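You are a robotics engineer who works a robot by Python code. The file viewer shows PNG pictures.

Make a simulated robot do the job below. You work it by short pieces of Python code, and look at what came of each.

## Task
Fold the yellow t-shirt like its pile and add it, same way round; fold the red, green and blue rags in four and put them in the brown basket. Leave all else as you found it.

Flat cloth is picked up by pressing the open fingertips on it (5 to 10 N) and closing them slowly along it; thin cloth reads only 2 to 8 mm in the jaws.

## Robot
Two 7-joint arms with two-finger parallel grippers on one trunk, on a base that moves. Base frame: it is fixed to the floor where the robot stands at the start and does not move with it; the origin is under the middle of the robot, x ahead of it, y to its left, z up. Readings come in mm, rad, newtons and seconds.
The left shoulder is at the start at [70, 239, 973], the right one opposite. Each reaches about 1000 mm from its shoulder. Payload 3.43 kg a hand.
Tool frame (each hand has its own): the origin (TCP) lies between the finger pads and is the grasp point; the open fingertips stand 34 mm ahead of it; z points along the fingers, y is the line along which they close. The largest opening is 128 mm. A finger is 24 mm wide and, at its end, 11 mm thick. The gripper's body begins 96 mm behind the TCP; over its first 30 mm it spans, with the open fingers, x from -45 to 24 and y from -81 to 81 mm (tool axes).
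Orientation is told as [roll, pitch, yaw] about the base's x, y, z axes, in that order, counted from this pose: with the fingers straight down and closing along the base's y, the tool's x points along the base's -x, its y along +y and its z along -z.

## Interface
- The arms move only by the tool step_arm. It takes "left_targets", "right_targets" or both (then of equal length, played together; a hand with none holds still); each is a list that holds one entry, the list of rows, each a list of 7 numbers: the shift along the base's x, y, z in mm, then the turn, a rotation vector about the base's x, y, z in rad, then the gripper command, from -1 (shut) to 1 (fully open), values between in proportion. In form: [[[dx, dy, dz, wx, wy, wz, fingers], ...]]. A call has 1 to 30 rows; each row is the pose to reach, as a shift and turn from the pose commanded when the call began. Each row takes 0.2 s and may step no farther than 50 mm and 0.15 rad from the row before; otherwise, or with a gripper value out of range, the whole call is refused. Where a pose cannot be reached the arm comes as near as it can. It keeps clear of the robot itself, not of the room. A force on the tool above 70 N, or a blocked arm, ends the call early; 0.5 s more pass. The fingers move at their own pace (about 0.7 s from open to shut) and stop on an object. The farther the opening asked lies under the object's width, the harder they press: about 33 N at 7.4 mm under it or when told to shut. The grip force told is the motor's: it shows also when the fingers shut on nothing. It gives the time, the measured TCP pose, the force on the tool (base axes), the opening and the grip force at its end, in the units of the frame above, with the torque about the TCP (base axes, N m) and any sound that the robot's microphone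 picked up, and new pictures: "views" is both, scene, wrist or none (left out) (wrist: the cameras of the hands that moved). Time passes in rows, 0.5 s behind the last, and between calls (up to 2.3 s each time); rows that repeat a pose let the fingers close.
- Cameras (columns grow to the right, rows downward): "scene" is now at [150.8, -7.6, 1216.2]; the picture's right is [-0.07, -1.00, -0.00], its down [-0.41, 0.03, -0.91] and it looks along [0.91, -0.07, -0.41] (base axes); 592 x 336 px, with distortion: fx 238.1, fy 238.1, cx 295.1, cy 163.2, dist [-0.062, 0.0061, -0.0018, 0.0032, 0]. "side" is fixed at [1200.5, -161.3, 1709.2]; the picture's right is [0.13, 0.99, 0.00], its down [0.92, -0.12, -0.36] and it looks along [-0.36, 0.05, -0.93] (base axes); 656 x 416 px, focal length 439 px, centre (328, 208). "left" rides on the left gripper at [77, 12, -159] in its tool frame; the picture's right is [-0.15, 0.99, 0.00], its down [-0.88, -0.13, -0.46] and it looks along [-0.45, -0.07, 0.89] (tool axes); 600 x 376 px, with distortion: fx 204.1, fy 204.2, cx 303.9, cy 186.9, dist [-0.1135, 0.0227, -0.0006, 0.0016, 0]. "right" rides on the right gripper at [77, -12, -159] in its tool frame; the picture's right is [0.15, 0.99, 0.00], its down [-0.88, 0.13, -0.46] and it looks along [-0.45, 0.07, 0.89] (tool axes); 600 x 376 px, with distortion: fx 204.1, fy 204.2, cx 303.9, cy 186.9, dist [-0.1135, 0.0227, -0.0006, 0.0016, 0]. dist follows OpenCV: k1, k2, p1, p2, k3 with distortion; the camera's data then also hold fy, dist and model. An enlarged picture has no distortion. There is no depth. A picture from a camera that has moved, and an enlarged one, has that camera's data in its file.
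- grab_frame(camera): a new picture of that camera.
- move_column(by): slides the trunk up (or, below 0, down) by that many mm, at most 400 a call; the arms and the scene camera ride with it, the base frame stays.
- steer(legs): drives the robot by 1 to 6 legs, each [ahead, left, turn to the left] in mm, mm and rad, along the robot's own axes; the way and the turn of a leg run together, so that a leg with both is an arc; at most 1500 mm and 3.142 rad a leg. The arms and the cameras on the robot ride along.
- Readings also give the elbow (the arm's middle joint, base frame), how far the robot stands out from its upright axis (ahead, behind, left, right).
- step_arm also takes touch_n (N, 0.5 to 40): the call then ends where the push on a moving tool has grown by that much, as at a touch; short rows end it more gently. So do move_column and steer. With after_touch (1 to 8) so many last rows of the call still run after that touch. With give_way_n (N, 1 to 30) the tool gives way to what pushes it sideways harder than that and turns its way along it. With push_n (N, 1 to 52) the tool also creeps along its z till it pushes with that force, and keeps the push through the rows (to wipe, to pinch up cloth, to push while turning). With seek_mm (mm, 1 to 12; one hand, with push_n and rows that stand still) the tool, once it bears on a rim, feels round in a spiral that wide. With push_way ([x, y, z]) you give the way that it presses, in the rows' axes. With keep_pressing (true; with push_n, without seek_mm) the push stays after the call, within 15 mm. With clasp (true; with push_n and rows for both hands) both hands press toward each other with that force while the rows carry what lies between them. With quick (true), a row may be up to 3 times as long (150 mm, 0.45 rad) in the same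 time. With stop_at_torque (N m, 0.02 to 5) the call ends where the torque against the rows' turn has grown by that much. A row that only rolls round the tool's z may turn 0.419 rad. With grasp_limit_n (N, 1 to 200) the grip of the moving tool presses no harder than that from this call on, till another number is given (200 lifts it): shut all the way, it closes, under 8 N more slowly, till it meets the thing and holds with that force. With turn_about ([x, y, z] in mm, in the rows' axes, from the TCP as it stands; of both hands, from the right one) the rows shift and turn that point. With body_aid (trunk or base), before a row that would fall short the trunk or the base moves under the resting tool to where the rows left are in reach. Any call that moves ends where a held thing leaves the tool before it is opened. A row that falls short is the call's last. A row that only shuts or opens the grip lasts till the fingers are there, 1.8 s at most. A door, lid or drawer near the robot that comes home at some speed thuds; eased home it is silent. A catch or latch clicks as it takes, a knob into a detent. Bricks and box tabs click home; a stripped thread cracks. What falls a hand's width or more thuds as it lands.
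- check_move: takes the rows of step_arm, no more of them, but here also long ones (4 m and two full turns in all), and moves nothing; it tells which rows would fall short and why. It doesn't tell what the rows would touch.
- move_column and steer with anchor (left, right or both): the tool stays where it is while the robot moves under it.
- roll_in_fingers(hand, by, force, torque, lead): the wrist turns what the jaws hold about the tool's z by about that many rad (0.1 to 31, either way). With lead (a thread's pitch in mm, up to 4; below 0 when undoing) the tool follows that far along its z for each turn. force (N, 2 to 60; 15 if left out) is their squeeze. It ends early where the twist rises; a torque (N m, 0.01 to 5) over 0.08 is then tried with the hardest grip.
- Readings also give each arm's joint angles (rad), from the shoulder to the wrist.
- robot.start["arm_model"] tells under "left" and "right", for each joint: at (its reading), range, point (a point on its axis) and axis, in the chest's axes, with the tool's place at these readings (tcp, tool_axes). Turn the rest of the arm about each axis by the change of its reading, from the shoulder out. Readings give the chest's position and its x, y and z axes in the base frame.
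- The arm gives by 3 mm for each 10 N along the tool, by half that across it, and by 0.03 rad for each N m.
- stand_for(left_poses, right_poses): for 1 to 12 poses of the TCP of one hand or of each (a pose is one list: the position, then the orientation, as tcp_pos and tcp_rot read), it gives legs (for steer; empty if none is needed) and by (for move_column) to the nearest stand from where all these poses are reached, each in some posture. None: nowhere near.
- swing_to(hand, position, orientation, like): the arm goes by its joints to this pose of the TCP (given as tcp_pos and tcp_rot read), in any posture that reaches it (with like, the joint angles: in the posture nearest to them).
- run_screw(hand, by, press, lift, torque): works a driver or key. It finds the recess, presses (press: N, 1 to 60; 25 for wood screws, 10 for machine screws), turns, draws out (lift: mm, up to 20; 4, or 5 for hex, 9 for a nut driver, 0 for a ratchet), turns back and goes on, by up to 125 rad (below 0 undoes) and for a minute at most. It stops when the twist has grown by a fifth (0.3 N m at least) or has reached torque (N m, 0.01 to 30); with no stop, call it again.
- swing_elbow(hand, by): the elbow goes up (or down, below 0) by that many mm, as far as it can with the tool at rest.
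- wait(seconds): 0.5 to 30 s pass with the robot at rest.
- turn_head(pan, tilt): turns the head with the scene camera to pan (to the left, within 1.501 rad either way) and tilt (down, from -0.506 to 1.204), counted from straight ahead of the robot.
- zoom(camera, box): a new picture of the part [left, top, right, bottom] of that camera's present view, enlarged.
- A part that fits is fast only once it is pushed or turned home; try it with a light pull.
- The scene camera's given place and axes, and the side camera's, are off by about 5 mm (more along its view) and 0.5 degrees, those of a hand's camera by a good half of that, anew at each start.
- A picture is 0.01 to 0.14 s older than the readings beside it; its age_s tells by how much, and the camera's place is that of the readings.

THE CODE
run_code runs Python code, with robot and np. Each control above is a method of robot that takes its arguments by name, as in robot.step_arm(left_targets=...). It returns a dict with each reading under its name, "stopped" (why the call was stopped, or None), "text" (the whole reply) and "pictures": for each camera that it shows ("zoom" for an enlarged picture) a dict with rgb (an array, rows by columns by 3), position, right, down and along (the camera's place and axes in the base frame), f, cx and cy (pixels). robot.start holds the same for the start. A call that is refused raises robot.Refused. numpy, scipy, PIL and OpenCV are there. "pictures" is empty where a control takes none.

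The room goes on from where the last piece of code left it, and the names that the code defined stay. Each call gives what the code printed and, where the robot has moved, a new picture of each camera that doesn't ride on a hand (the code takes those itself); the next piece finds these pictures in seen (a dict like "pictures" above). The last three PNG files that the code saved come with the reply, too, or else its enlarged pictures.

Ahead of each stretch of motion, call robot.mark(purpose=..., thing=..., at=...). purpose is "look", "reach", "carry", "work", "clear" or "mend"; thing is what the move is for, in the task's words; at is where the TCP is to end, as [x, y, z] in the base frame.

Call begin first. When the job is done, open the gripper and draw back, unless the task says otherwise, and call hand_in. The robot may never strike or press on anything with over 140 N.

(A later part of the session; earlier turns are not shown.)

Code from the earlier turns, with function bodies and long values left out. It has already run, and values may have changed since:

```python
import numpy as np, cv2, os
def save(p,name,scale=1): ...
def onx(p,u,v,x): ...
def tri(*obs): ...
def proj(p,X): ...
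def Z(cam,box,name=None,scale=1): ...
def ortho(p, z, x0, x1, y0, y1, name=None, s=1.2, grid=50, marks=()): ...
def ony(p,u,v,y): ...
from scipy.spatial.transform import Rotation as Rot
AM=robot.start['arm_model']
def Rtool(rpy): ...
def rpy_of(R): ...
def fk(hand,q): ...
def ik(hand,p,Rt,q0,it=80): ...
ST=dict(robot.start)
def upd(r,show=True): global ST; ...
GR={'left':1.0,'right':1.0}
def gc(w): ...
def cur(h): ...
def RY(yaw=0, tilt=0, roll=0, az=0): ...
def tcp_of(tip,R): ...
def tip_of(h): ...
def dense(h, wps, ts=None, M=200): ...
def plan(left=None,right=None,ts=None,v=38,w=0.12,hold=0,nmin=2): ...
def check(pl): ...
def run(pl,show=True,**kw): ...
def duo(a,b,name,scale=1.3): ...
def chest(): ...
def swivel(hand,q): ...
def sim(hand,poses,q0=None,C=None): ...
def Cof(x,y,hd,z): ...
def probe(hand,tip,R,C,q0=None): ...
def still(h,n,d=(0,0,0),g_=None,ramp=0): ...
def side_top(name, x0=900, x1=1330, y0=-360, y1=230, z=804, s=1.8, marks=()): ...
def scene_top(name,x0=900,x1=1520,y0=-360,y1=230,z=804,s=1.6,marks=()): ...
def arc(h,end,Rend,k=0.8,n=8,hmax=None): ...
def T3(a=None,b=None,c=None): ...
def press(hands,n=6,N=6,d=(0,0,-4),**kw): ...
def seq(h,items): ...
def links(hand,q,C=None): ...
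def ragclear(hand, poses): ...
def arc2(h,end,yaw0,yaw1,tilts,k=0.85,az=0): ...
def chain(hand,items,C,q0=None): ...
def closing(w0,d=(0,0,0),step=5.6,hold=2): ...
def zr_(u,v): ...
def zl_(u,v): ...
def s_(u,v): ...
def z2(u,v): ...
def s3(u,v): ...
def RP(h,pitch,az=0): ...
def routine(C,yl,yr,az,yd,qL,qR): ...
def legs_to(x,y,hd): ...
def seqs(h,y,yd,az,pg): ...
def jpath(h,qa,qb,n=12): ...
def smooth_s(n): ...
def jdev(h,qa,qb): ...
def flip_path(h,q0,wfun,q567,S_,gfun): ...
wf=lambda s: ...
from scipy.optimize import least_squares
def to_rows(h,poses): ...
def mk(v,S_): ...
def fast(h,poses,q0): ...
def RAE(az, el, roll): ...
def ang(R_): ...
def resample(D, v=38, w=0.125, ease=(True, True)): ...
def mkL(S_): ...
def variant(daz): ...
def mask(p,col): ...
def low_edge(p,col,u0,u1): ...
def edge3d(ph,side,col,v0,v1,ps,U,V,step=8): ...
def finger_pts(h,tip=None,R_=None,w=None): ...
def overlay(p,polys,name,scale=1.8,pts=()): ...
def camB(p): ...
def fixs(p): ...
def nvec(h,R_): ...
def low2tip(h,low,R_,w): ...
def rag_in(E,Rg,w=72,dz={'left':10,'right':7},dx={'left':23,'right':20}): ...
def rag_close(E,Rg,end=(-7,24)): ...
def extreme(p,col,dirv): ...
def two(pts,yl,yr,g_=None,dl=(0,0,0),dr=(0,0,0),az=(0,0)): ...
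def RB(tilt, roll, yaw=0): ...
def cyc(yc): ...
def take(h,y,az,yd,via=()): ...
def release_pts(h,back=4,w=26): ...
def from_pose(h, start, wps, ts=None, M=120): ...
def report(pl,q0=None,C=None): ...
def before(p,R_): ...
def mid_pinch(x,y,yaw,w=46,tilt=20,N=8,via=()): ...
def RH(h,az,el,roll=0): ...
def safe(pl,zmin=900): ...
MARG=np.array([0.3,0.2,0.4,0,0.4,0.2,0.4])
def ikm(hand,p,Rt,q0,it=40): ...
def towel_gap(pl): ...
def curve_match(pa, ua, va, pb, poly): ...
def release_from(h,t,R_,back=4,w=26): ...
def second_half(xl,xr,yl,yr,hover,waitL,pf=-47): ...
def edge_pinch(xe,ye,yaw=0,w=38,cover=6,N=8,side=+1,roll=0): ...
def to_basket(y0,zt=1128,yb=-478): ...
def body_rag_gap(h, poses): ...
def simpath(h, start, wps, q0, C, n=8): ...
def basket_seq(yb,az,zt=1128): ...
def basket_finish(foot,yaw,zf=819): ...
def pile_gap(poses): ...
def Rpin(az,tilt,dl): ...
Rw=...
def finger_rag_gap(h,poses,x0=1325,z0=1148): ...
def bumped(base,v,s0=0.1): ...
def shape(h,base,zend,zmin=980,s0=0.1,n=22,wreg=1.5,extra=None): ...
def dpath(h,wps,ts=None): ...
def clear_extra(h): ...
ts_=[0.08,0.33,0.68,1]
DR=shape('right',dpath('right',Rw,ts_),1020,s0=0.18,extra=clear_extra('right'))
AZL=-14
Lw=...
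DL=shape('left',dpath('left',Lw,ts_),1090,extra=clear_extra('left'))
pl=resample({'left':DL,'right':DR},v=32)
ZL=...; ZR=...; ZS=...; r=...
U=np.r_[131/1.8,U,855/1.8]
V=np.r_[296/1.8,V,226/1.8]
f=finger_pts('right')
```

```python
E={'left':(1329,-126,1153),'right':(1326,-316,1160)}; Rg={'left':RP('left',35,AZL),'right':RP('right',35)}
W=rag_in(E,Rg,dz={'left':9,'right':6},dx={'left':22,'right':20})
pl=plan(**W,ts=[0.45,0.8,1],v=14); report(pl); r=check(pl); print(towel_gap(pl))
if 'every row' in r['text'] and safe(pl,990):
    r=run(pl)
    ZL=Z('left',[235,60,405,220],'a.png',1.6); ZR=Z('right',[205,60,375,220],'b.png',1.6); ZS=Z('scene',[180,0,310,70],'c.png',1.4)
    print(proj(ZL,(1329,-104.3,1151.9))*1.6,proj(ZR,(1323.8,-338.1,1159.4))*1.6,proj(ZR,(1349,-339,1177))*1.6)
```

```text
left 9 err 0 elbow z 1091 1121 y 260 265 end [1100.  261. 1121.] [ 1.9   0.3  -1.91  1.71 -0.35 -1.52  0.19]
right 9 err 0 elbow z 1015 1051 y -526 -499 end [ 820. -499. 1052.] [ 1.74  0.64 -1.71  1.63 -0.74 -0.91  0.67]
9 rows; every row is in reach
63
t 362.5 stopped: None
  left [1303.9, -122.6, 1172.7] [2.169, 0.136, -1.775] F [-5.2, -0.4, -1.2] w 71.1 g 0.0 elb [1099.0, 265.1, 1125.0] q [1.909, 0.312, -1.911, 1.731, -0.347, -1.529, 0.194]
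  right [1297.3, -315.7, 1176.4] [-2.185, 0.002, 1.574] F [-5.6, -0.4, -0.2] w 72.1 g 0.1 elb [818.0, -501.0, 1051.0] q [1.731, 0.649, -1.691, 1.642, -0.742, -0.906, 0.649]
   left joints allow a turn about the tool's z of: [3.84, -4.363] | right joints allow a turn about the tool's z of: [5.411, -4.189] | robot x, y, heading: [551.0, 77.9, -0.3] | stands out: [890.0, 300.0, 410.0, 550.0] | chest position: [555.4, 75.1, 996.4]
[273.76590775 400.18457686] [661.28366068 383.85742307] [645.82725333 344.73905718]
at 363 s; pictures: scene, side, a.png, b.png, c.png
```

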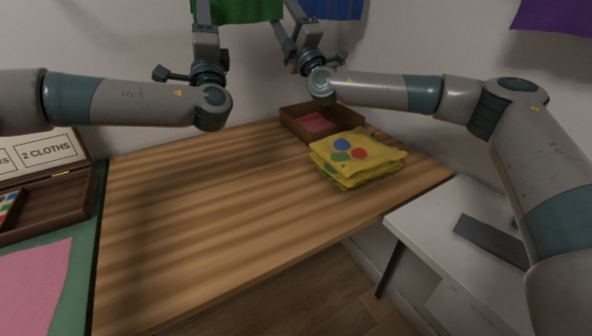

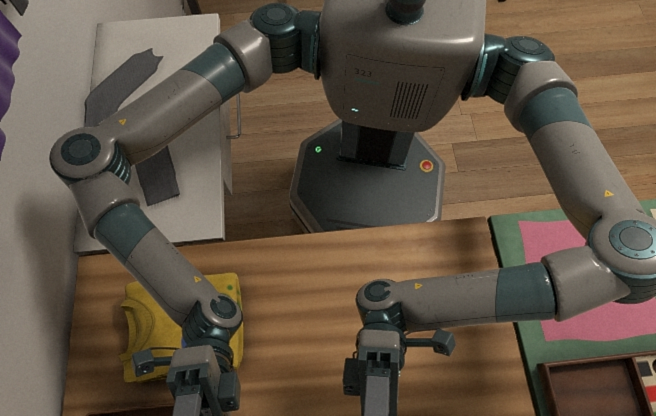

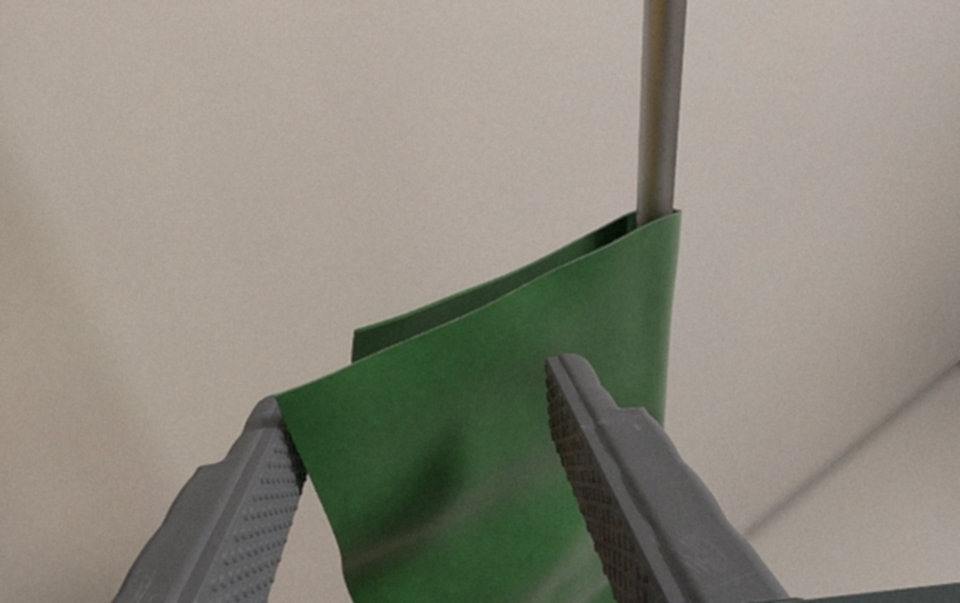

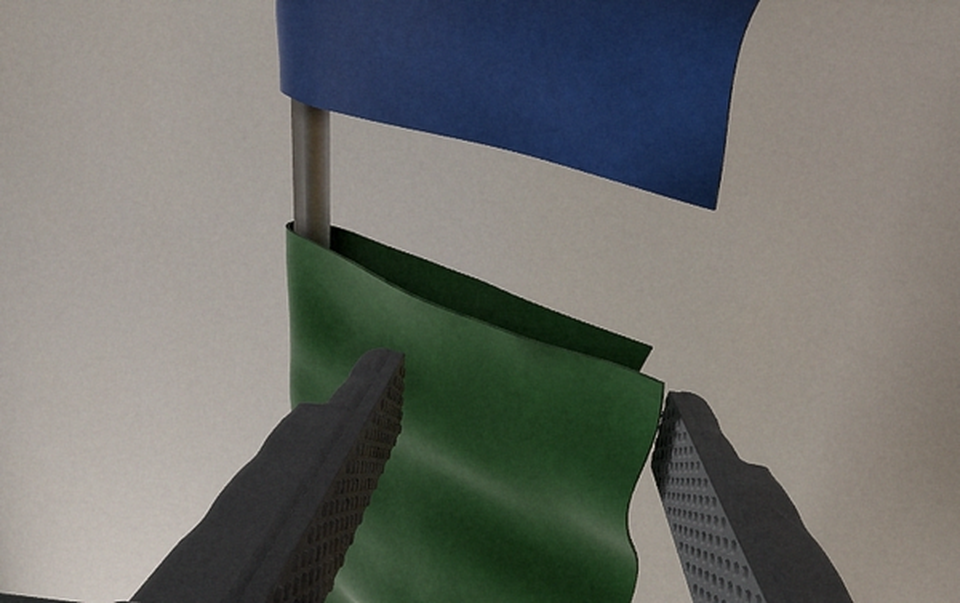

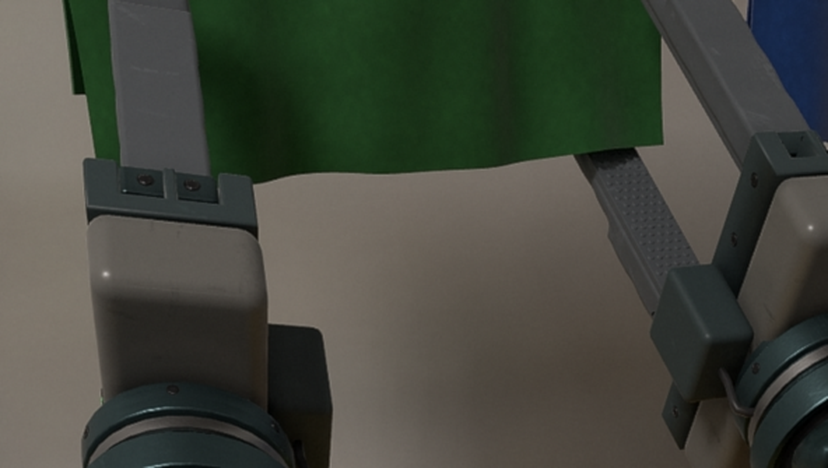

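```python
def rag_close(E,Rg,end=(-7,24)):
    out={}; ws=[62,50,38,26,15,6,0,0,0]
    for h in E:
        e=np.array(E[h],float); R_=Rg[h]; w0_=ST[h+'_gripper_width']; low0=tip_of(h)-nvec(h,R_)*w0_/2
        low1=e+[end[0],0,end[1]]; low1[1]=(low0[1]+e[1])/2; it=[]
        for w_ in ws:
            s=min(1,(w0_-w_)/(w0_-12)); low=low0+(low1-low0)*np.array([s**0.8,s,s**1.15]); it.append((low2tip(h,low,R_,w_),R_,w_))
        out[h]=seq(h,it)
    return out
r=run(rag_close(E,Rg))
duo(Z('left',[235,60,405,220]),Z('right',[205,60,375,220]),'a.png',1.3)
```

```text
t 364.4 stopped: None
  left [1294.8, -120.0, 1157.7] [2.163, 0.145, -1.77] F [-5.5, -0.1, -0.9] w 2.0 g 33.2 elb [1101.0, 266.0, 1118.0] q [1.892, 0.318, -1.916, 1.77, -0.358, -1.567, 0.176]
  right [1290.7, -315.4, 1164.5] [-2.182, -0.002, 1.574] F [-5.6, -0.8, -0.2] w 2.0 g 32.8 elb [814.0, -505.0, 1047.0] q [1.724, 0.661, -1.709, 1.672, -0.747, -0.934, 0.651]
   left joints allow a turn about the tool's z of: [3.84, -4.363] | right joints allow a turn about the tool's z of: [5.411, -4.189] | robot x, y, heading: [551.0, 77.9, -0.3] | stands out: [860.0, 300.0, 420.0, 560.0] | chest position: [555.4, 75.1, 996.3]
at 365 s; pictures: scene, side, a.png
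```

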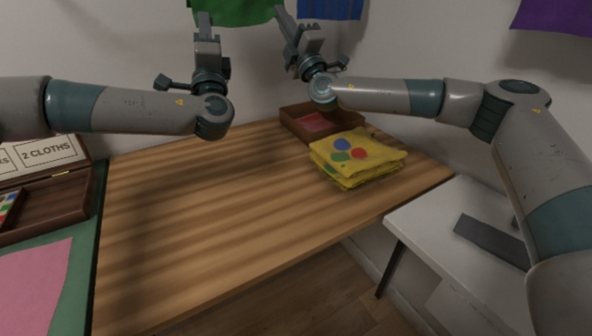

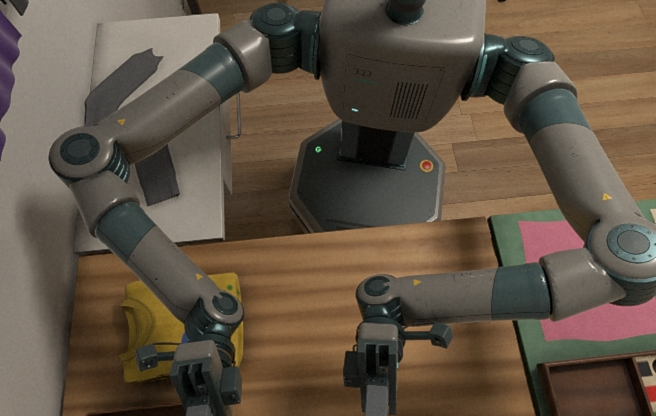

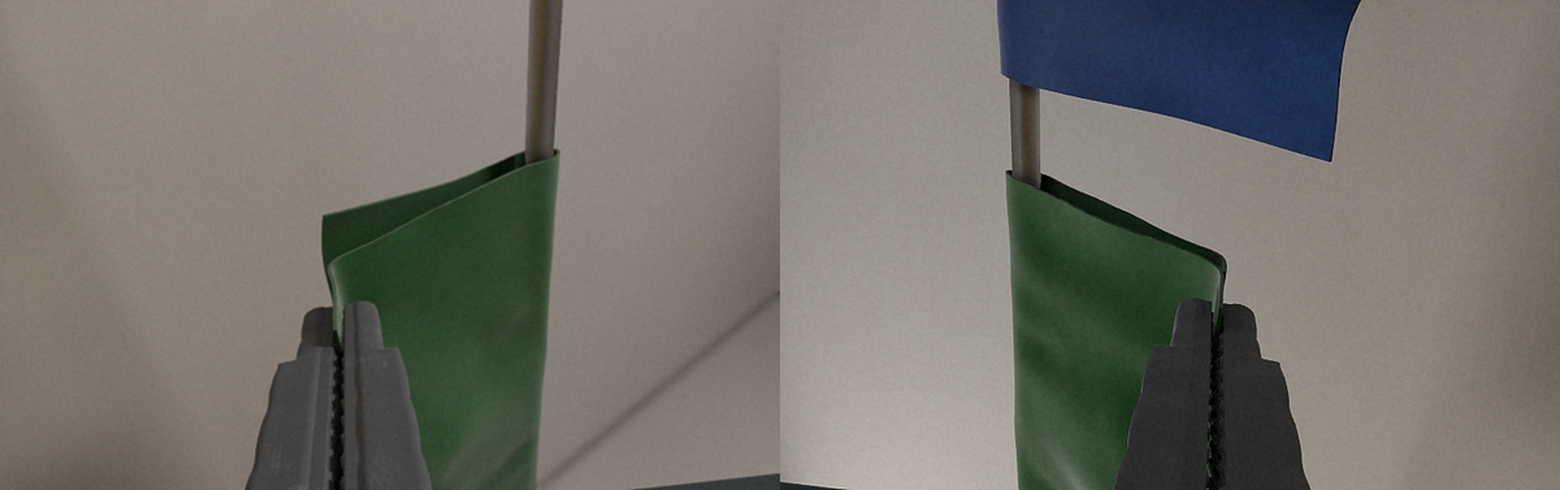

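```python
ZR=Z('right',[265,115,340,175],'a.png',2); ZS=Z('scene',[250,0,310,40],'c.png',1.6)
```

```text
at 366 s; pictures: a.png, c.png
```

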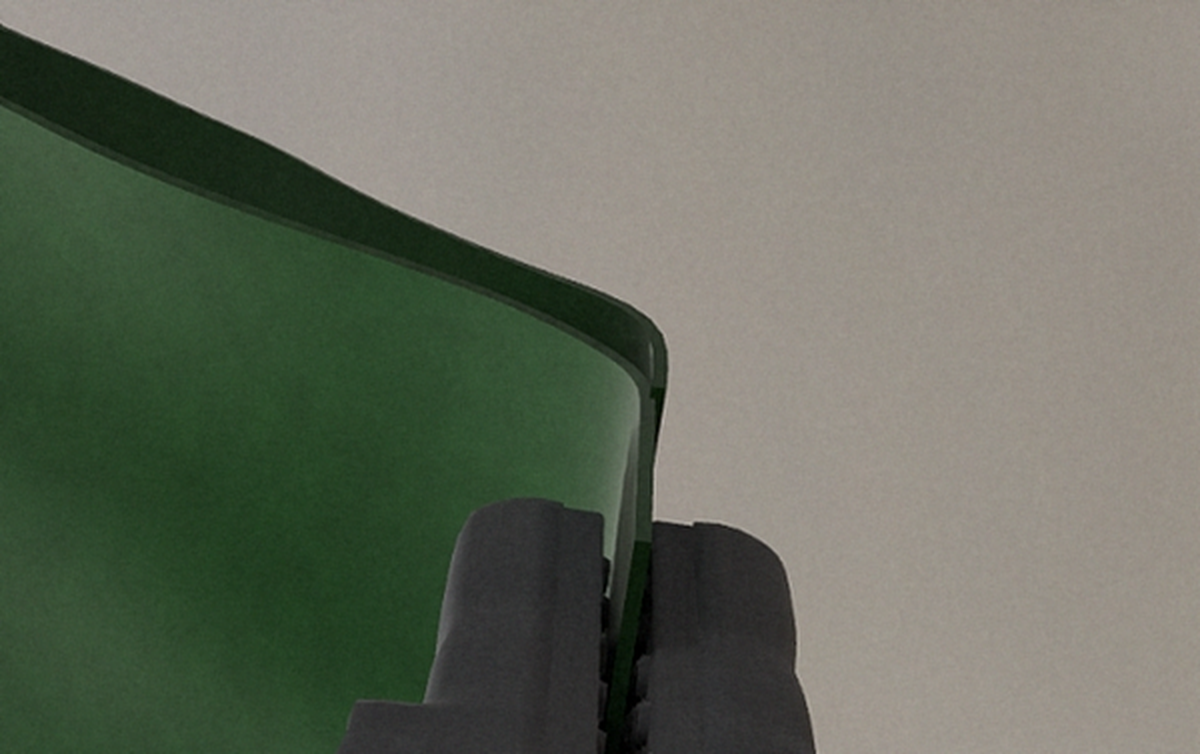

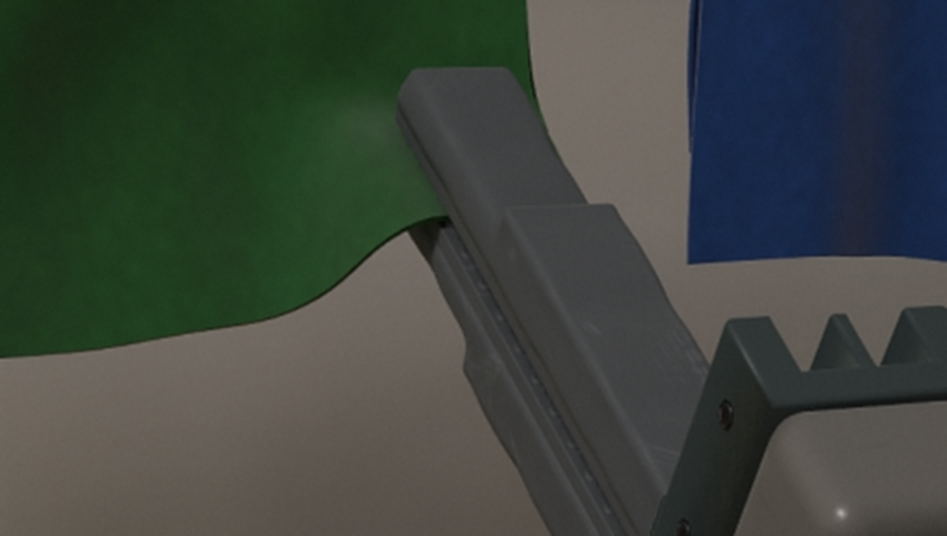

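```python
robot.mark(purpose='mend',thing='green rag',at=[1284,-316,1168])
R_=Rg['right']; f=lambda x,z,w_:(low2tip('right',(x,-316,z),R_,w_),R_,w_)
r=run({'right':seq('right',[f(1320,1179,12),f(1323,1172,28),f(1324,1167,42),f(1324,1167,42)])})
ZR=Z('right',[235,90,375,200],'a.png',1.8)
```

```text
t 366.6 stopped: None
  left [1294.8, -120.2, 1157.5] [2.163, 0.145, -1.77] F [-5.3, 0.2, -1.1] w 2.0 g 33.0 elb [1101.0, 266.0, 1118.0] q [1.892, 0.316, -1.916, 1.77, -0.358, -1.567, 0.178]
  right [1284.9, -316.4, 1164.9] [-2.175, 0.003, 1.569] F [-5.0, -1.8, -0.4] w 42.2 g 0.1 elb [810.0, -508.0, 1049.0] q [1.731, 0.675, -1.71, 1.696, -0.73, -0.937, 0.63]
   right joints allow a turn about the tool's z of: [5.411, -4.189] | robot x, y, heading: [551.0, 77.9, -0.3] | stands out: [870.0, 300.0, 420.0, 560.0] | chest position: [555.4, 75.0, 996.3]
at 367 s; pictures: scene, side, a.png
```

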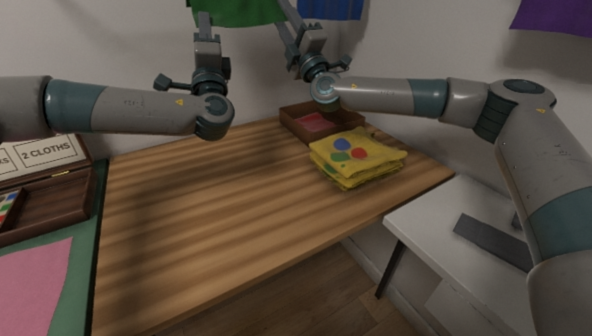

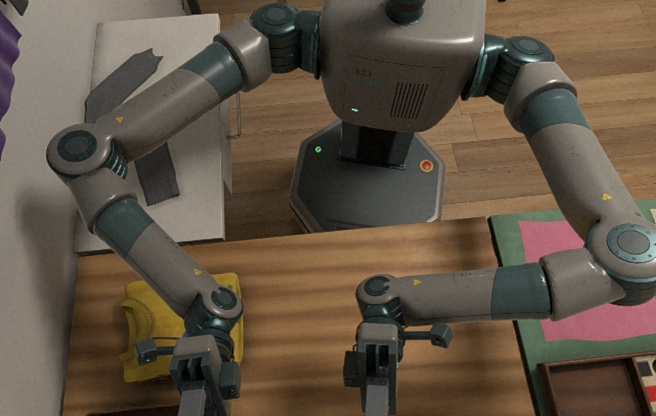

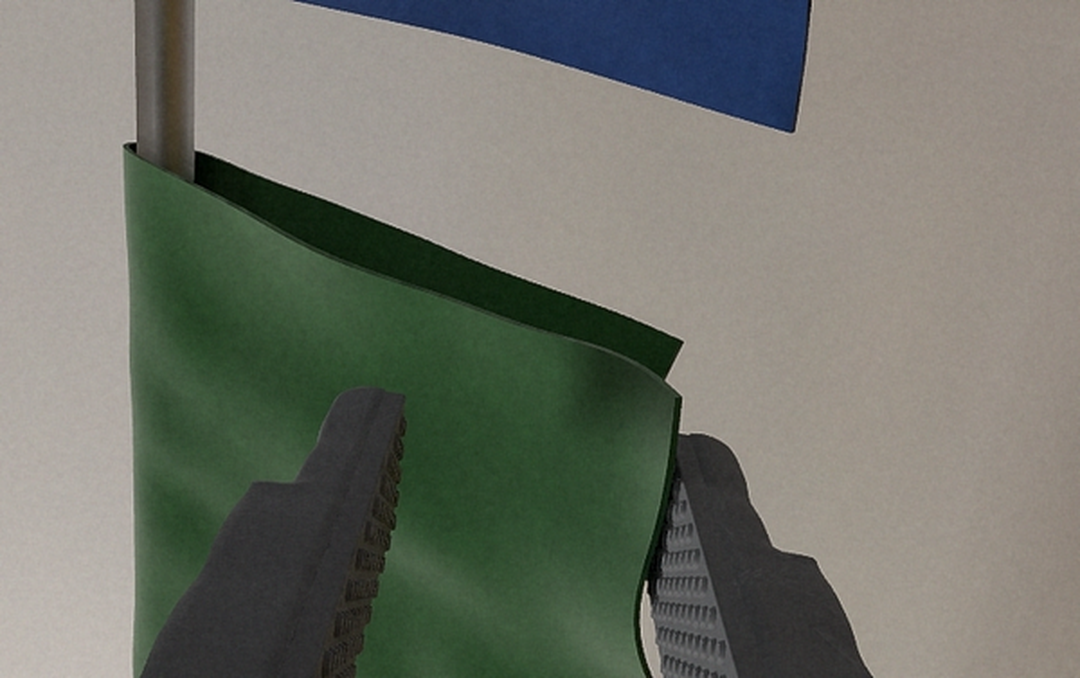

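```python
import inspect
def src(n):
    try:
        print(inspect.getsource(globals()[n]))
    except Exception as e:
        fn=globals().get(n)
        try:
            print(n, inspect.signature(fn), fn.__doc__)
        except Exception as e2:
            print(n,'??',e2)
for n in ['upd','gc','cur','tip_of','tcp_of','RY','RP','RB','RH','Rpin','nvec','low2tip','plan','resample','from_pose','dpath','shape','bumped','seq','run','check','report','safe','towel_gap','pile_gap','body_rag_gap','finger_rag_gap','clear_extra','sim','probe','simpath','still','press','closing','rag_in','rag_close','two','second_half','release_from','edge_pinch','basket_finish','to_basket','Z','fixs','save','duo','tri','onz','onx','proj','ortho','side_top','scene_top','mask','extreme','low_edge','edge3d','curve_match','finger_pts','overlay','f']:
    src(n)
print(GR, E, AZL)
```

```text
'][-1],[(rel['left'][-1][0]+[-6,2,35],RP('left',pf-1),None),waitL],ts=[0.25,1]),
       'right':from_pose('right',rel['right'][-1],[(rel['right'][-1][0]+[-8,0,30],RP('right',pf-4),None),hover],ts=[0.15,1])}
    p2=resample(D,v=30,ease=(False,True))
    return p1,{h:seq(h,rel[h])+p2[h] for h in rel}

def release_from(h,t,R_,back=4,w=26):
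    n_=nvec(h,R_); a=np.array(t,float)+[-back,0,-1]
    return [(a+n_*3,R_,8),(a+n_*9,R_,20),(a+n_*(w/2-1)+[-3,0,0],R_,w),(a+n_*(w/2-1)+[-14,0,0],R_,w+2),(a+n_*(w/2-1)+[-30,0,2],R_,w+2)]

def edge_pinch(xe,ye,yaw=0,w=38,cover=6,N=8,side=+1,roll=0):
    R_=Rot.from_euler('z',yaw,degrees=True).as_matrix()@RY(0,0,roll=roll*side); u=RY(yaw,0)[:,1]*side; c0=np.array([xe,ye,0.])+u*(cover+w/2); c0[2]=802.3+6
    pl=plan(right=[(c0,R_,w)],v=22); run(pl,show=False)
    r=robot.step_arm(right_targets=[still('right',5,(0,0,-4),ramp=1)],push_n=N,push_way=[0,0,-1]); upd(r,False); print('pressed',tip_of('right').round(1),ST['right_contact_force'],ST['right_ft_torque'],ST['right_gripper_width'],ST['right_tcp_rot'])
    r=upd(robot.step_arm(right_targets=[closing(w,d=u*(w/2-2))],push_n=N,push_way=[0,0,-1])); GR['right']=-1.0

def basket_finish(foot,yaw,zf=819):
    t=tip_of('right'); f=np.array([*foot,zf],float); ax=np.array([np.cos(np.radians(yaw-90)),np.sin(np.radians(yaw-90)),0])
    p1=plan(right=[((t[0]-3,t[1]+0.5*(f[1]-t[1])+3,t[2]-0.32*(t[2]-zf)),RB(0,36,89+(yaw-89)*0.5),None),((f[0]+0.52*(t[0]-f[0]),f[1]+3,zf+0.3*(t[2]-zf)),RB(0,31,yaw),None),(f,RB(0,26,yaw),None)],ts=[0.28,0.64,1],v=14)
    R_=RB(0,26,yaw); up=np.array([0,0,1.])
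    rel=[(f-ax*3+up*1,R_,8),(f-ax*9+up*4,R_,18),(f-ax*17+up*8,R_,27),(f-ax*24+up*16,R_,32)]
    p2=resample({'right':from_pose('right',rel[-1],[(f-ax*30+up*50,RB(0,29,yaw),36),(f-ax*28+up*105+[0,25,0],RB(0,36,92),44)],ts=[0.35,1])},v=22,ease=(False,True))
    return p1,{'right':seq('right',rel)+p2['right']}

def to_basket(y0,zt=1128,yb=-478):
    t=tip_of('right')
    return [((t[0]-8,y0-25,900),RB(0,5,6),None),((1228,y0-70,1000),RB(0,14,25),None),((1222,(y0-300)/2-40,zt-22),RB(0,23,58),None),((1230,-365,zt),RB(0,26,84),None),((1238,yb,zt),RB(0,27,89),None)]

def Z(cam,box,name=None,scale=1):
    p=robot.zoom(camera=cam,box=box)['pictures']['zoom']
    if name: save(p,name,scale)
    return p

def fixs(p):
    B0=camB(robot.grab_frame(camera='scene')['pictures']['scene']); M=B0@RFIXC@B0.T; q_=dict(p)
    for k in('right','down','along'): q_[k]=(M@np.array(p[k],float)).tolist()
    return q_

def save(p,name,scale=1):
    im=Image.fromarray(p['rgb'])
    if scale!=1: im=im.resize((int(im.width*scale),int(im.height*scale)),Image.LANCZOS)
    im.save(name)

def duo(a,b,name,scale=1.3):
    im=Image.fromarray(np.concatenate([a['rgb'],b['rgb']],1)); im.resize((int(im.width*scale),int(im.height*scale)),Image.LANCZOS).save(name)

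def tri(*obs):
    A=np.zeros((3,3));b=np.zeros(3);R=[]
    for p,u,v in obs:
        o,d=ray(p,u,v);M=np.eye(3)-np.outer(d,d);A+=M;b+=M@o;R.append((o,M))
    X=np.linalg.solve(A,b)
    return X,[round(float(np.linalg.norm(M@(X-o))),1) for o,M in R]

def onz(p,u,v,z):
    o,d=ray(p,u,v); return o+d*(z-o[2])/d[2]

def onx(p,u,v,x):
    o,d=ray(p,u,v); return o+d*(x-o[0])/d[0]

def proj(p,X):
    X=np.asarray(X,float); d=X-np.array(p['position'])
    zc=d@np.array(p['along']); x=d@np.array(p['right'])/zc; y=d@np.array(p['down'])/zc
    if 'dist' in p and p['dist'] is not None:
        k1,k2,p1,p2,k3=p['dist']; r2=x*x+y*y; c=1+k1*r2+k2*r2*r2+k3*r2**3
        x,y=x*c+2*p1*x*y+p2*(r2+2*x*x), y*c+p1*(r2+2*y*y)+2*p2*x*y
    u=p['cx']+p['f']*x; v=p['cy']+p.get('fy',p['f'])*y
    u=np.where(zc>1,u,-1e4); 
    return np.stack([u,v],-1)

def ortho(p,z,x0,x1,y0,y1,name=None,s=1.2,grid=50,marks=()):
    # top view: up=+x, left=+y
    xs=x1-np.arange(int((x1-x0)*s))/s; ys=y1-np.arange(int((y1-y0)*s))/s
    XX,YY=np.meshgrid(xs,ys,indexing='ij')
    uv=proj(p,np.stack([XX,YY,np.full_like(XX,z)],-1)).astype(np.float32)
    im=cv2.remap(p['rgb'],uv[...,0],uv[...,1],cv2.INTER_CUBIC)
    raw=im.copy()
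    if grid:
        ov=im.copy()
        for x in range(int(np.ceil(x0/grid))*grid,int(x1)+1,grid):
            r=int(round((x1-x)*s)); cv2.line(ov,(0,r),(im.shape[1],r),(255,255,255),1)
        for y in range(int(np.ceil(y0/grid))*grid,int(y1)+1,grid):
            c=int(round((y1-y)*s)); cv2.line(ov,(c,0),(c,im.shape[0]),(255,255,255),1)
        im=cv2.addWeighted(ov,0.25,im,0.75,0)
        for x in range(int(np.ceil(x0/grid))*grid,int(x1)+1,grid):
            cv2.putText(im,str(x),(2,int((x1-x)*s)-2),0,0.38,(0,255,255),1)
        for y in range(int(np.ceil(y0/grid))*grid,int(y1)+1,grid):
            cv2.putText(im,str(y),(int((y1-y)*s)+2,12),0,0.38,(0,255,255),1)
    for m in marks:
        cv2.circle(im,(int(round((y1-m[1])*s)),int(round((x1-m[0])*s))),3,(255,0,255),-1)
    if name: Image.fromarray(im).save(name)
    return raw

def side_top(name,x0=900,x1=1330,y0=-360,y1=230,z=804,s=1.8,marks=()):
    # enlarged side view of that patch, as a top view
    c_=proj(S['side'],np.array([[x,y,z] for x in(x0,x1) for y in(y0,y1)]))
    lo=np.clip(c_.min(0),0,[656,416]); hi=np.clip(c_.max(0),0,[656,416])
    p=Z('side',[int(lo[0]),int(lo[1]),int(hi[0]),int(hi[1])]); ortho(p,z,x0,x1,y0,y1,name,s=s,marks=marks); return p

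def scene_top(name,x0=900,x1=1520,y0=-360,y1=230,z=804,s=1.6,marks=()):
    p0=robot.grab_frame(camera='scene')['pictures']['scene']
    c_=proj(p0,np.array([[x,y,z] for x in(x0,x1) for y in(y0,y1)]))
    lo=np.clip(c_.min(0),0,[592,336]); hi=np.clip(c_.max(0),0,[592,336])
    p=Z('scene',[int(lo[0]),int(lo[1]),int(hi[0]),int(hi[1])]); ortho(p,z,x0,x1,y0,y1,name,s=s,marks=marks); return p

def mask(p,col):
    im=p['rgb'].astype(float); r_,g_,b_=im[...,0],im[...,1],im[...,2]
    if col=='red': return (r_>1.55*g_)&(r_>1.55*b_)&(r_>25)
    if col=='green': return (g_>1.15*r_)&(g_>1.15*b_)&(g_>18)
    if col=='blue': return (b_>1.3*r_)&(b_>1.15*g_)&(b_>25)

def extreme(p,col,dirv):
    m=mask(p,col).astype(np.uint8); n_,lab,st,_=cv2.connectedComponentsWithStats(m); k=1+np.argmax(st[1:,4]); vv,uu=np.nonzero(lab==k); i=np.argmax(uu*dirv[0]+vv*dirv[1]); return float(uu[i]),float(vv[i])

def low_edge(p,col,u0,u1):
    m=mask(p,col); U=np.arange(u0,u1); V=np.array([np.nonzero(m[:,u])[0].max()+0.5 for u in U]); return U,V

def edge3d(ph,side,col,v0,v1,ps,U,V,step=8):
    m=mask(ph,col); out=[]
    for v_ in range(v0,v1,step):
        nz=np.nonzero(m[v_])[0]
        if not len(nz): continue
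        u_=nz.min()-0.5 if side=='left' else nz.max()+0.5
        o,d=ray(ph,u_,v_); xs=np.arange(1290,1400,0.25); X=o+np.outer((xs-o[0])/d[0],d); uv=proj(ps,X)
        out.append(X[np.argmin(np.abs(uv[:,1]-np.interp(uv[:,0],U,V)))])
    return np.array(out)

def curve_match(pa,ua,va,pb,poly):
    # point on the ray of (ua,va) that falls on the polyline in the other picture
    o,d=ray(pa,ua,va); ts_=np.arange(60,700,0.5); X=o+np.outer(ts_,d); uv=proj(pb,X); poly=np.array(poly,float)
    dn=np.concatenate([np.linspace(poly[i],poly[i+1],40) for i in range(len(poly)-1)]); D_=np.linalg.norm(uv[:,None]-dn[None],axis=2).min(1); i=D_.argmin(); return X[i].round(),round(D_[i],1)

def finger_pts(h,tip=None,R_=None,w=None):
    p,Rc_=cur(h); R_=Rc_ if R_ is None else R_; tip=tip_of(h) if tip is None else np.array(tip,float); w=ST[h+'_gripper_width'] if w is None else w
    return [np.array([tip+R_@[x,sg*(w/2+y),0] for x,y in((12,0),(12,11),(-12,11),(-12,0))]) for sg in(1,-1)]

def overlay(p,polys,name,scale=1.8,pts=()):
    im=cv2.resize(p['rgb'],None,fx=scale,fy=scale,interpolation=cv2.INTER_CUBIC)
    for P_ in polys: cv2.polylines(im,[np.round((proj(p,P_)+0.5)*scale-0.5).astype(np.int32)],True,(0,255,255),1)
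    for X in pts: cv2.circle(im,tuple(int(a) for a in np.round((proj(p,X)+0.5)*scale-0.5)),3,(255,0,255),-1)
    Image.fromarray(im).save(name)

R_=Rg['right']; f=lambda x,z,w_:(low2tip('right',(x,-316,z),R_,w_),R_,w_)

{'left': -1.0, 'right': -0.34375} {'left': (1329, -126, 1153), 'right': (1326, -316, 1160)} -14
at 367 s; pictures: none, as the robot has not moved
```

```python
pr=robot.grab_frame(camera='right')['pictures']['right']; save(pr,'a.png',1.6)
Z('right',[235,90,375,200],'b.png')
ps=robot.grab_frame(camera='scene')['pictures']['scene']; save(ps,'c.png',1.7)
print(tip_of('left'),tip_of('right'),ST['right_gripper_width'])
```

```text
[1321.90969694 -128.47050712 1176.27932491] [1312.8805207  -316.3923153  1184.21554821] 42.2
at 369 s; pictures: a.png, b.png, c.png
```

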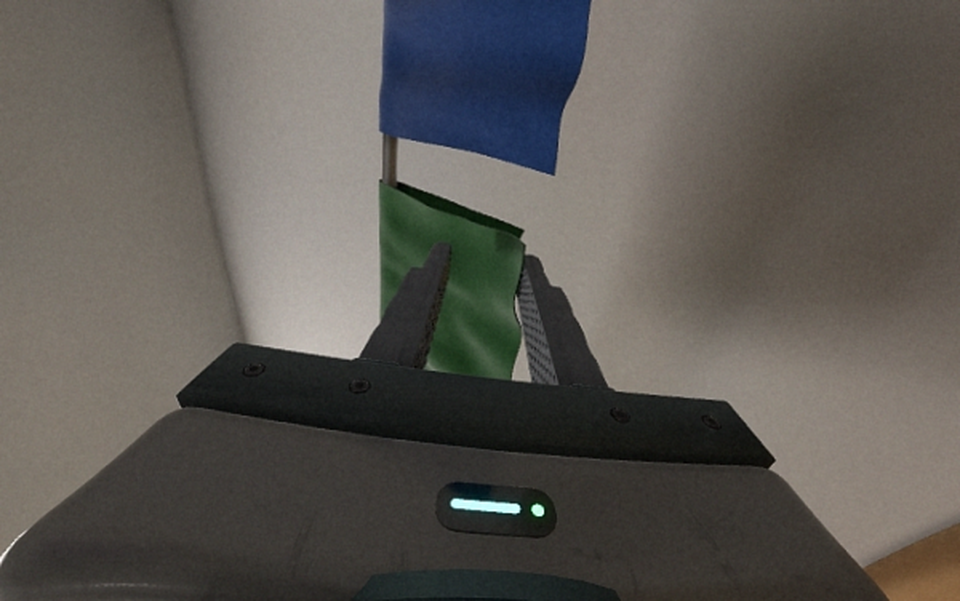

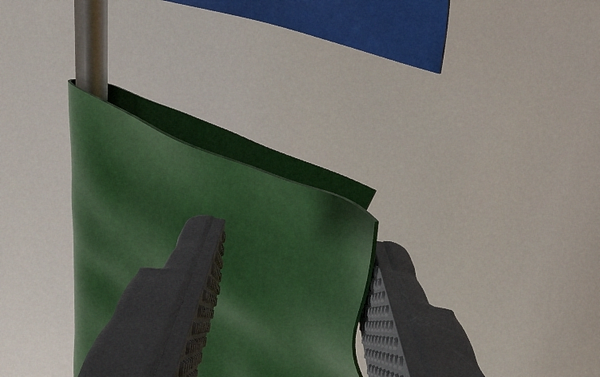

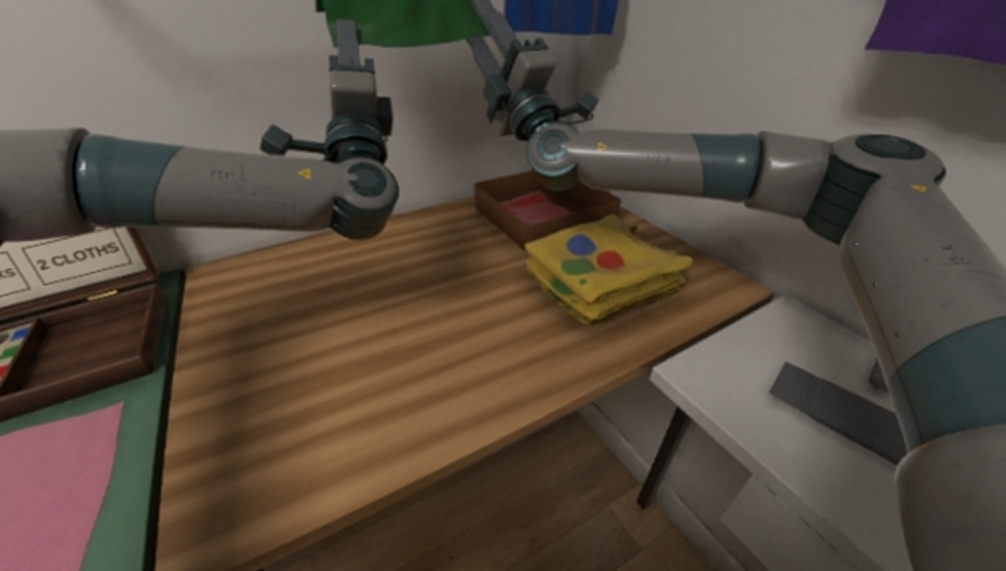

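```python
R_=Rg['right']
robot.mark(purpose='reach',thing='green rag',at=tcp_of(f(1309,1182,0)[0],R_).round().tolist())
it=[f(1317,1171,36),f(1312,1177,24),f(1310,1181,12),f(1309,1182,4),f(1309,1182,0),f(1309,1182,0),f(1309,1182,0)]
for a in it: print(a[0].round(1),a[2])
r=run({'right':seq('right',it)}); GR['right']=-1.0
Z('right',[235,90,375,200],'b.png')
pl_=robot.grab_frame(camera='left')['pictures']['left']; pr=robot.grab_frame(camera='right')['pictures']['right']; duo(pl_,pr,'a.png')
```

```text
[1306.7 -316.  1185.7] 36
[1305.1 -316.  1186.8] 24
[1306.6 -316.  1185.9] 12
[1307.9 -316.  1183.6] 4
[1309. -316. 1182.] 0
[1309. -316. 1182.] 0
[1309. -316. 1182.] 0
t 370.2 stopped: None
  left [1294.8, -120.3, 1157.5] [2.163, 0.145, -1.77] F [-5.4, 0.0, -1.2] w 2.0 g 33.0 elb [1101.0, 266.0, 1118.0] q [1.892, 0.316, -1.916, 1.77, -0.358, -1.569, 0.178]
  right [1280.4, -316.1, 1161.9] [-2.189, 0.0, 1.567] F [-5.3, -1.4, -0.2] w 2.0 g 33.4 elb [808.0, -510.0, 1043.0] q [1.716, 0.681, -1.702, 1.709, -0.749, -0.951, 0.63]
   right joints allow a turn about the tool's z of: [5.411, -4.189] | robot x, y, heading: [551.0, 77.9, -0.3] | stands out: [850.0, 300.0, 410.0, 560.0] | chest position: [555.4, 75.0, 996.3]
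at 370 s; pictures: scene, side, b.png, a.png
```

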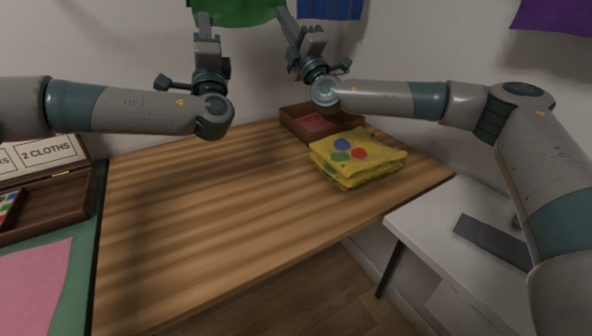

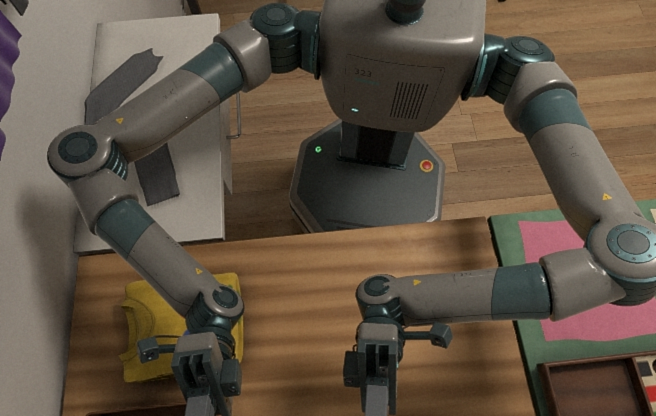

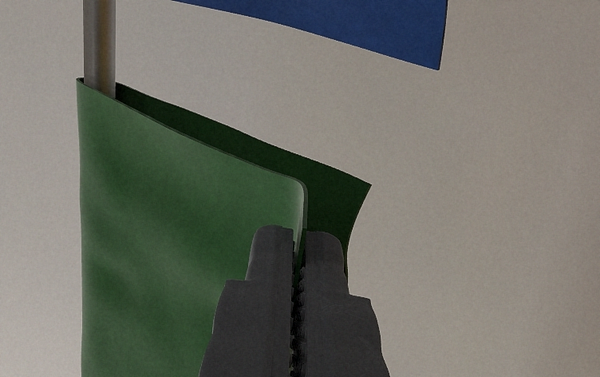

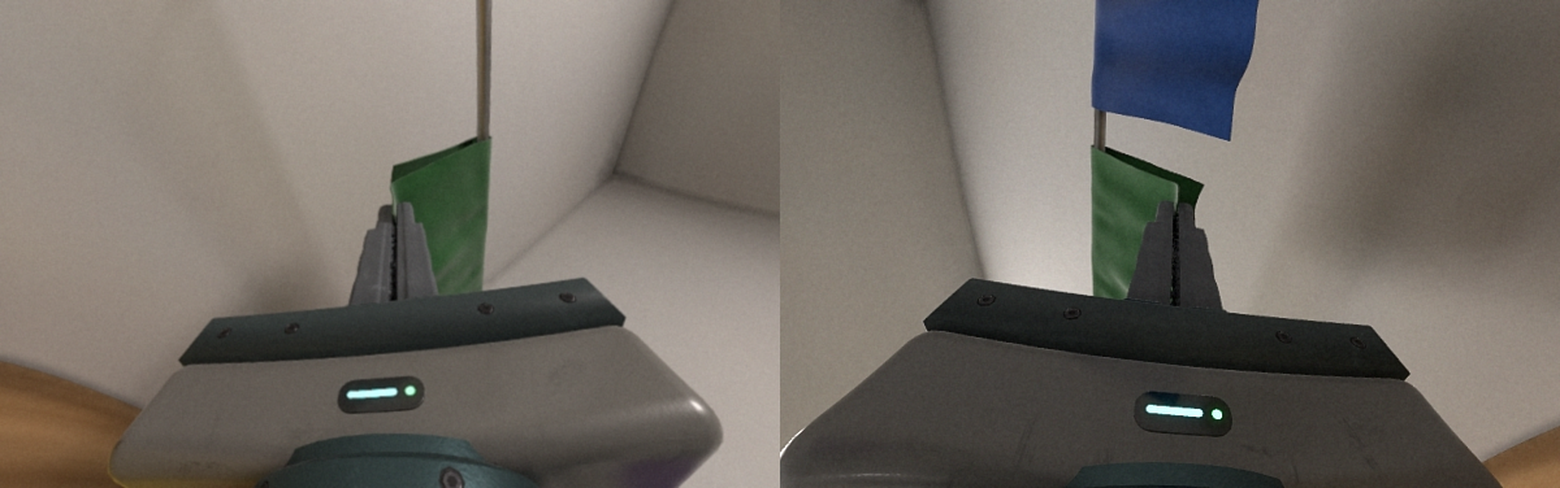

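```python
zr=Z('right',[270,130,340,200],'a.png'); zl=Z('left',[265,125,335,195],'b.png')
for h,zp in (('right',zr),('left',zl)):
    p,R_=cur(h); print(h,[(d,proj(zp,p+R_@[12,0,34-d]).round().tolist()) for d in (0,5,10,15,20,25,30,35)])
tl,tr=tip_of('left'),tip_of('right'); print(tl,tr,np.linalg.norm(tl-tr))
W=dict(left=[((1272,-92,1168),RP('left',24,AZL),None),((1215,-18,1140),RP('left',6,AZL),None),((1172,62,1105),RP('left',-12,AZL),None)],
       right=[((1266,-282,1170),RP('right',24),None),((1213,-210,1140),RP('right',6),None),((1172,-132,1105),RP('right',-12),None)])
pl=plan(**W,ts=[.28,.64,1],v=22); check(pl); report(pl); print(towel_gap(pl),pile_gap(pl['right']))
```

```text
right [(0, [299.0, 150.0]), (5, [299.0, 159.0]), (10, [299.0, 169.0]), (15, [299.0, 178.0]), (20, [299.0, 189.0]), (25, [299.0, 200.0]), (30, [300.0, 211.0]), (35, [300.0, 223.0])]
left [(0, [310.0, 170.0]), (5, [309.0, 179.0]), (10, [309.0, 189.0]), (15, [309.0, 198.0]), (20, [308.0, 208.0]), (25, [308.0, 219.0]), (30, [308.0, 230.0]), (35, [307.0, 242.0])]
[1321.90969694 -128.57050712 1176.27932491] [1308.10710999 -316.20518575 1181.60545589] 188.21703350733503
14 rows; every row is in reach
left 14 err 0 elbow z 1117 1169 y 267 436 end [1053.  436. 1168.] [ 2.08  0.71 -1.52  2.49  0.77 -1.8   0.18]
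right 14 err 0 elbow z 1045 1214 y -522 -446 end [ 796. -447. 1215.] [ 2.19  0.53 -1.75  2.25  0.67 -1.28  0.16]
4 142
at 370 s; pictures: scene, side, a.png, b.png
```

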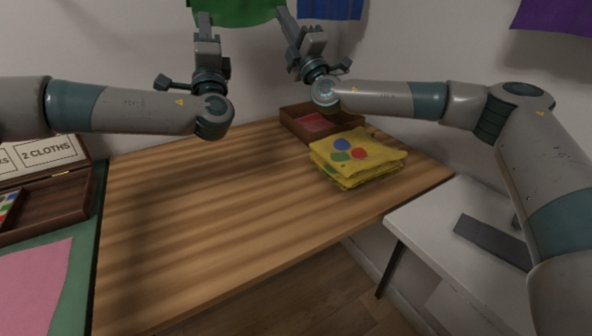

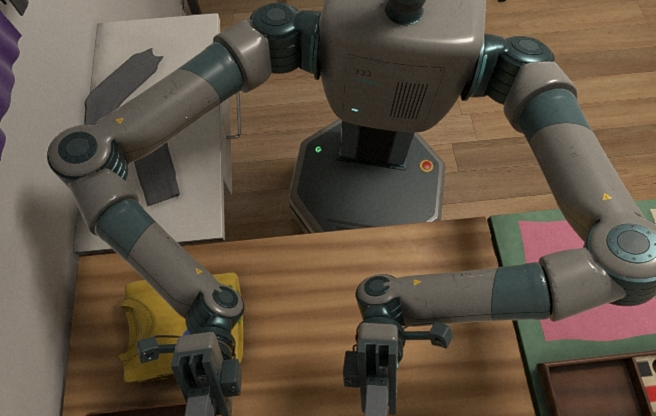

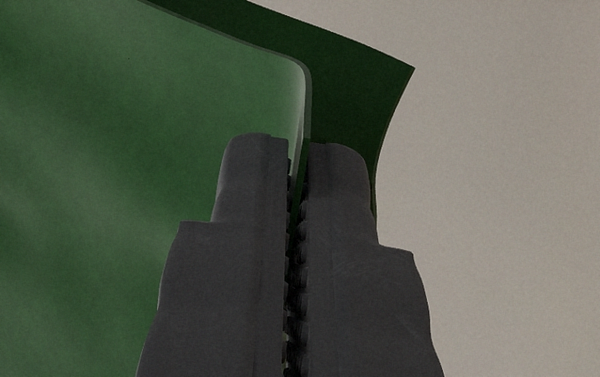

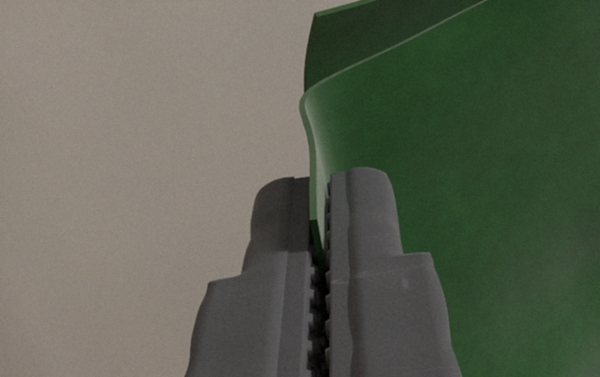

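```python
def pull(pts,ts):
    return plan(left=[((x,y+d,z),RP('left',p_,AZL),None) for x,y,z,p_,d in pts],right=[((x-dx_,y,z+dz_),RP('right',p_),None) for (x,y,z,p_,d),dx_,dz_ in zip(pts,(7,2,0),(3,0,0))],ts=ts,v=22)
opts={'a':[(1285,-265,1165,29,190),(1232,-190,1135,14,192),(1172,-132,1105,-12,194)],
'b':[(1290,-262,1160,31,190),(1240,-185,1128,18,192),(1175,-128,1100,-10,194)],
'c':[(1280,-272,1160,30,190),(1225,-200,1125,16,192),(1172,-130,1100,-8,194)]}
for k,o in opts.items():
    pl=pull(o,[.3,.66,1]); print(k); report(pl); print(towel_gap(pl),pile_gap(pl['right']))
    print([tuple(a[3].round().astype(int)[1:]) for a in sim('right',pl['right'])])
```

```text
a
left 14 err 0 elbow z 1116 1162 y 269 434 end [1056.  435. 1162.] [ 2.06  0.7  -1.49  2.49  0.76 -1.81  0.16]
right 14 err 0 elbow z 1043 1195 y -509 -452 end [ 806. -452. 1196.] [ 2.12  0.53 -1.68  2.25  0.66 -1.32  0.1 ]
30 136
[(np.int64(-509), np.int64(1044)), (np.int64(-510), np.int64(1048)), (np.int64(-509), np.int64(1054)), (np.int64(-508), np.int64(1060)), (np.int64(-507), np.int64(1070)), (np.int64(-504), np.int64(1080)), (np.int64(-500), np.int64(1089)), (np.int64(-495), np.int64(1099)), (np.int64(-489), np.int64(1110)), (np.int64(-482), np.int64(1131)), (np.int64(-473), np.int64(1153)), (np.int64(-464), np.int64(1174)), (np.int64(-456), np.int64(1189)), (np.int64(-452), np.int64(1196))]
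b
left 14 err 6 elbow z 1115 1156 y 269 439 end [1057.  439. 1157.] [ 2.05  0.72 -1.53  2.49  0.7  -1.82  0.17]
right 14 err 0 elbow z 1042 1178 y -508 -452 end [ 818. -452. 1178.] [ 2.07  0.52 -1.65  2.26  0.59 -1.37  0.1 ]
40 130
[(np.int64(-508), np.int64(1042)), (np.int64(-508), np.int64(1045)), (np.int64(-506), np.int64(1048)), (np.int64(-504), np.int64(1050)), (np.int64(-502), np.int64(1057)), (np.int64(-498), np.int64(1064)), (np.int64(-494), np.int64(1071)), (np.int64(-489), np.int64(1078)), (np.int64(-484), np.int64(1088)), (np.int64(-478), np.int64(1110)), (np.int64(-471), np.int64(1132)), (np.int64(-462), np.int64(1155)), (np.int64(-455), np.int64(1171)), (np.int64(-452), np.int64(1178))]
c
left 14 err 13 elbow z 1116 1169 y 268 435 end [1053.  436. 1169.] [ 2.09  0.7  -1.6   2.49  0.66 -1.81  0.22]
right 14 err 0 elbow z 1042 1177 y -512 -454 end [ 817. -454. 1177.] [ 2.07  0.53 -1.68  2.28  0.54 -1.38  0.13]
30 128
[(np.int64(-510), np.int64(1043)), (np.int64(-512), np.int64(1046)), (np.int64(-513), np.int64(1050)), (np.int64(-513), np.int64(1053)), (np.int64(-513), np.int64(1062)), (np.int64(-511), np.int64(1069)), (np.int64(-508), np.int64(1077)), (np.int64(-503), np.int64(1084)), (np.int64(-497), np.int64(1096)), (np.int64(-490), np.int64(1115)), (np.int64(-480), np.int64(1135)), (np.int64(-468), np.int64(1155)), (np.int64(-459), np.int64(1170)), (np.int64(-454), np.int64(1177))]
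at 370 s; pictures: none, as the robot has not moved
```

```python
pl=pull([(1285,-265,1165,29,190),(1232,-192,1135,14,192),(1176,-136,1105,-12,194)],[.3,.66,1])
rc=check(pl); report(pl); tg=towel_gap(pl); print(tg)
if tg>12 and safe(pl,960) and 'every row' in rc['text']:
    robot.mark(purpose='carry',thing='green rag',at=pl['right'][-1][0].round().tolist())
    r=run(pl)
    pl_=robot.grab_frame(camera='left')['pictures']['left']; pr=robot.grab_frame(camera='right')['pictures']['right']; duo(pl_,pr,'a.png')
    Z('scene',[100,20,330,240],'b.png')
```

```text
14 rows; every row is in reach
left 14 err 0 elbow z 1116 1158 y 269 431 end [1059.  431. 1158.] [ 2.04  0.7  -1.48  2.47  0.75 -1.82  0.15]
right 14 err 0 elbow z 1043 1195 y -509 -454 end [ 804. -455. 1195.] [ 2.12  0.54 -1.69  2.24  0.66 -1.31  0.1 ]
29
t 374.5 stopped: None
  left [1144.2, 66.0, 1111.7] [1.375, -0.049, -1.813] F [-4.2, -0.8, -1.7] w 2.0 g 33.5 elb [1060.0, 431.0, 1157.0] q [2.035, 0.695, -1.47, 2.482, 0.744, -1.829, 0.145]
  right [1143.3, -135.5, 1112.6] [-1.36, 0.0, 1.573] F [-2.7, -1.3, 0.0] w 2.0 g 32.4 elb [800.0, -453.0, 1201.0] q [2.14, 0.541, -1.696, 2.241, 0.668, -1.304, 0.105]
   left joints allow a turn about the tool's z of: [3.84, -2.967] | right joints allow a turn about the tool's z of: [4.538, -4.014] | robot x, y, heading: [551.0, 77.9, -0.3] | stands out: [670.0, 300.0, 560.0, 500.0] | chest position: [554.6, 76.3, 996.7]
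at 375 s; pictures: scene, side, a.png, b.png
```

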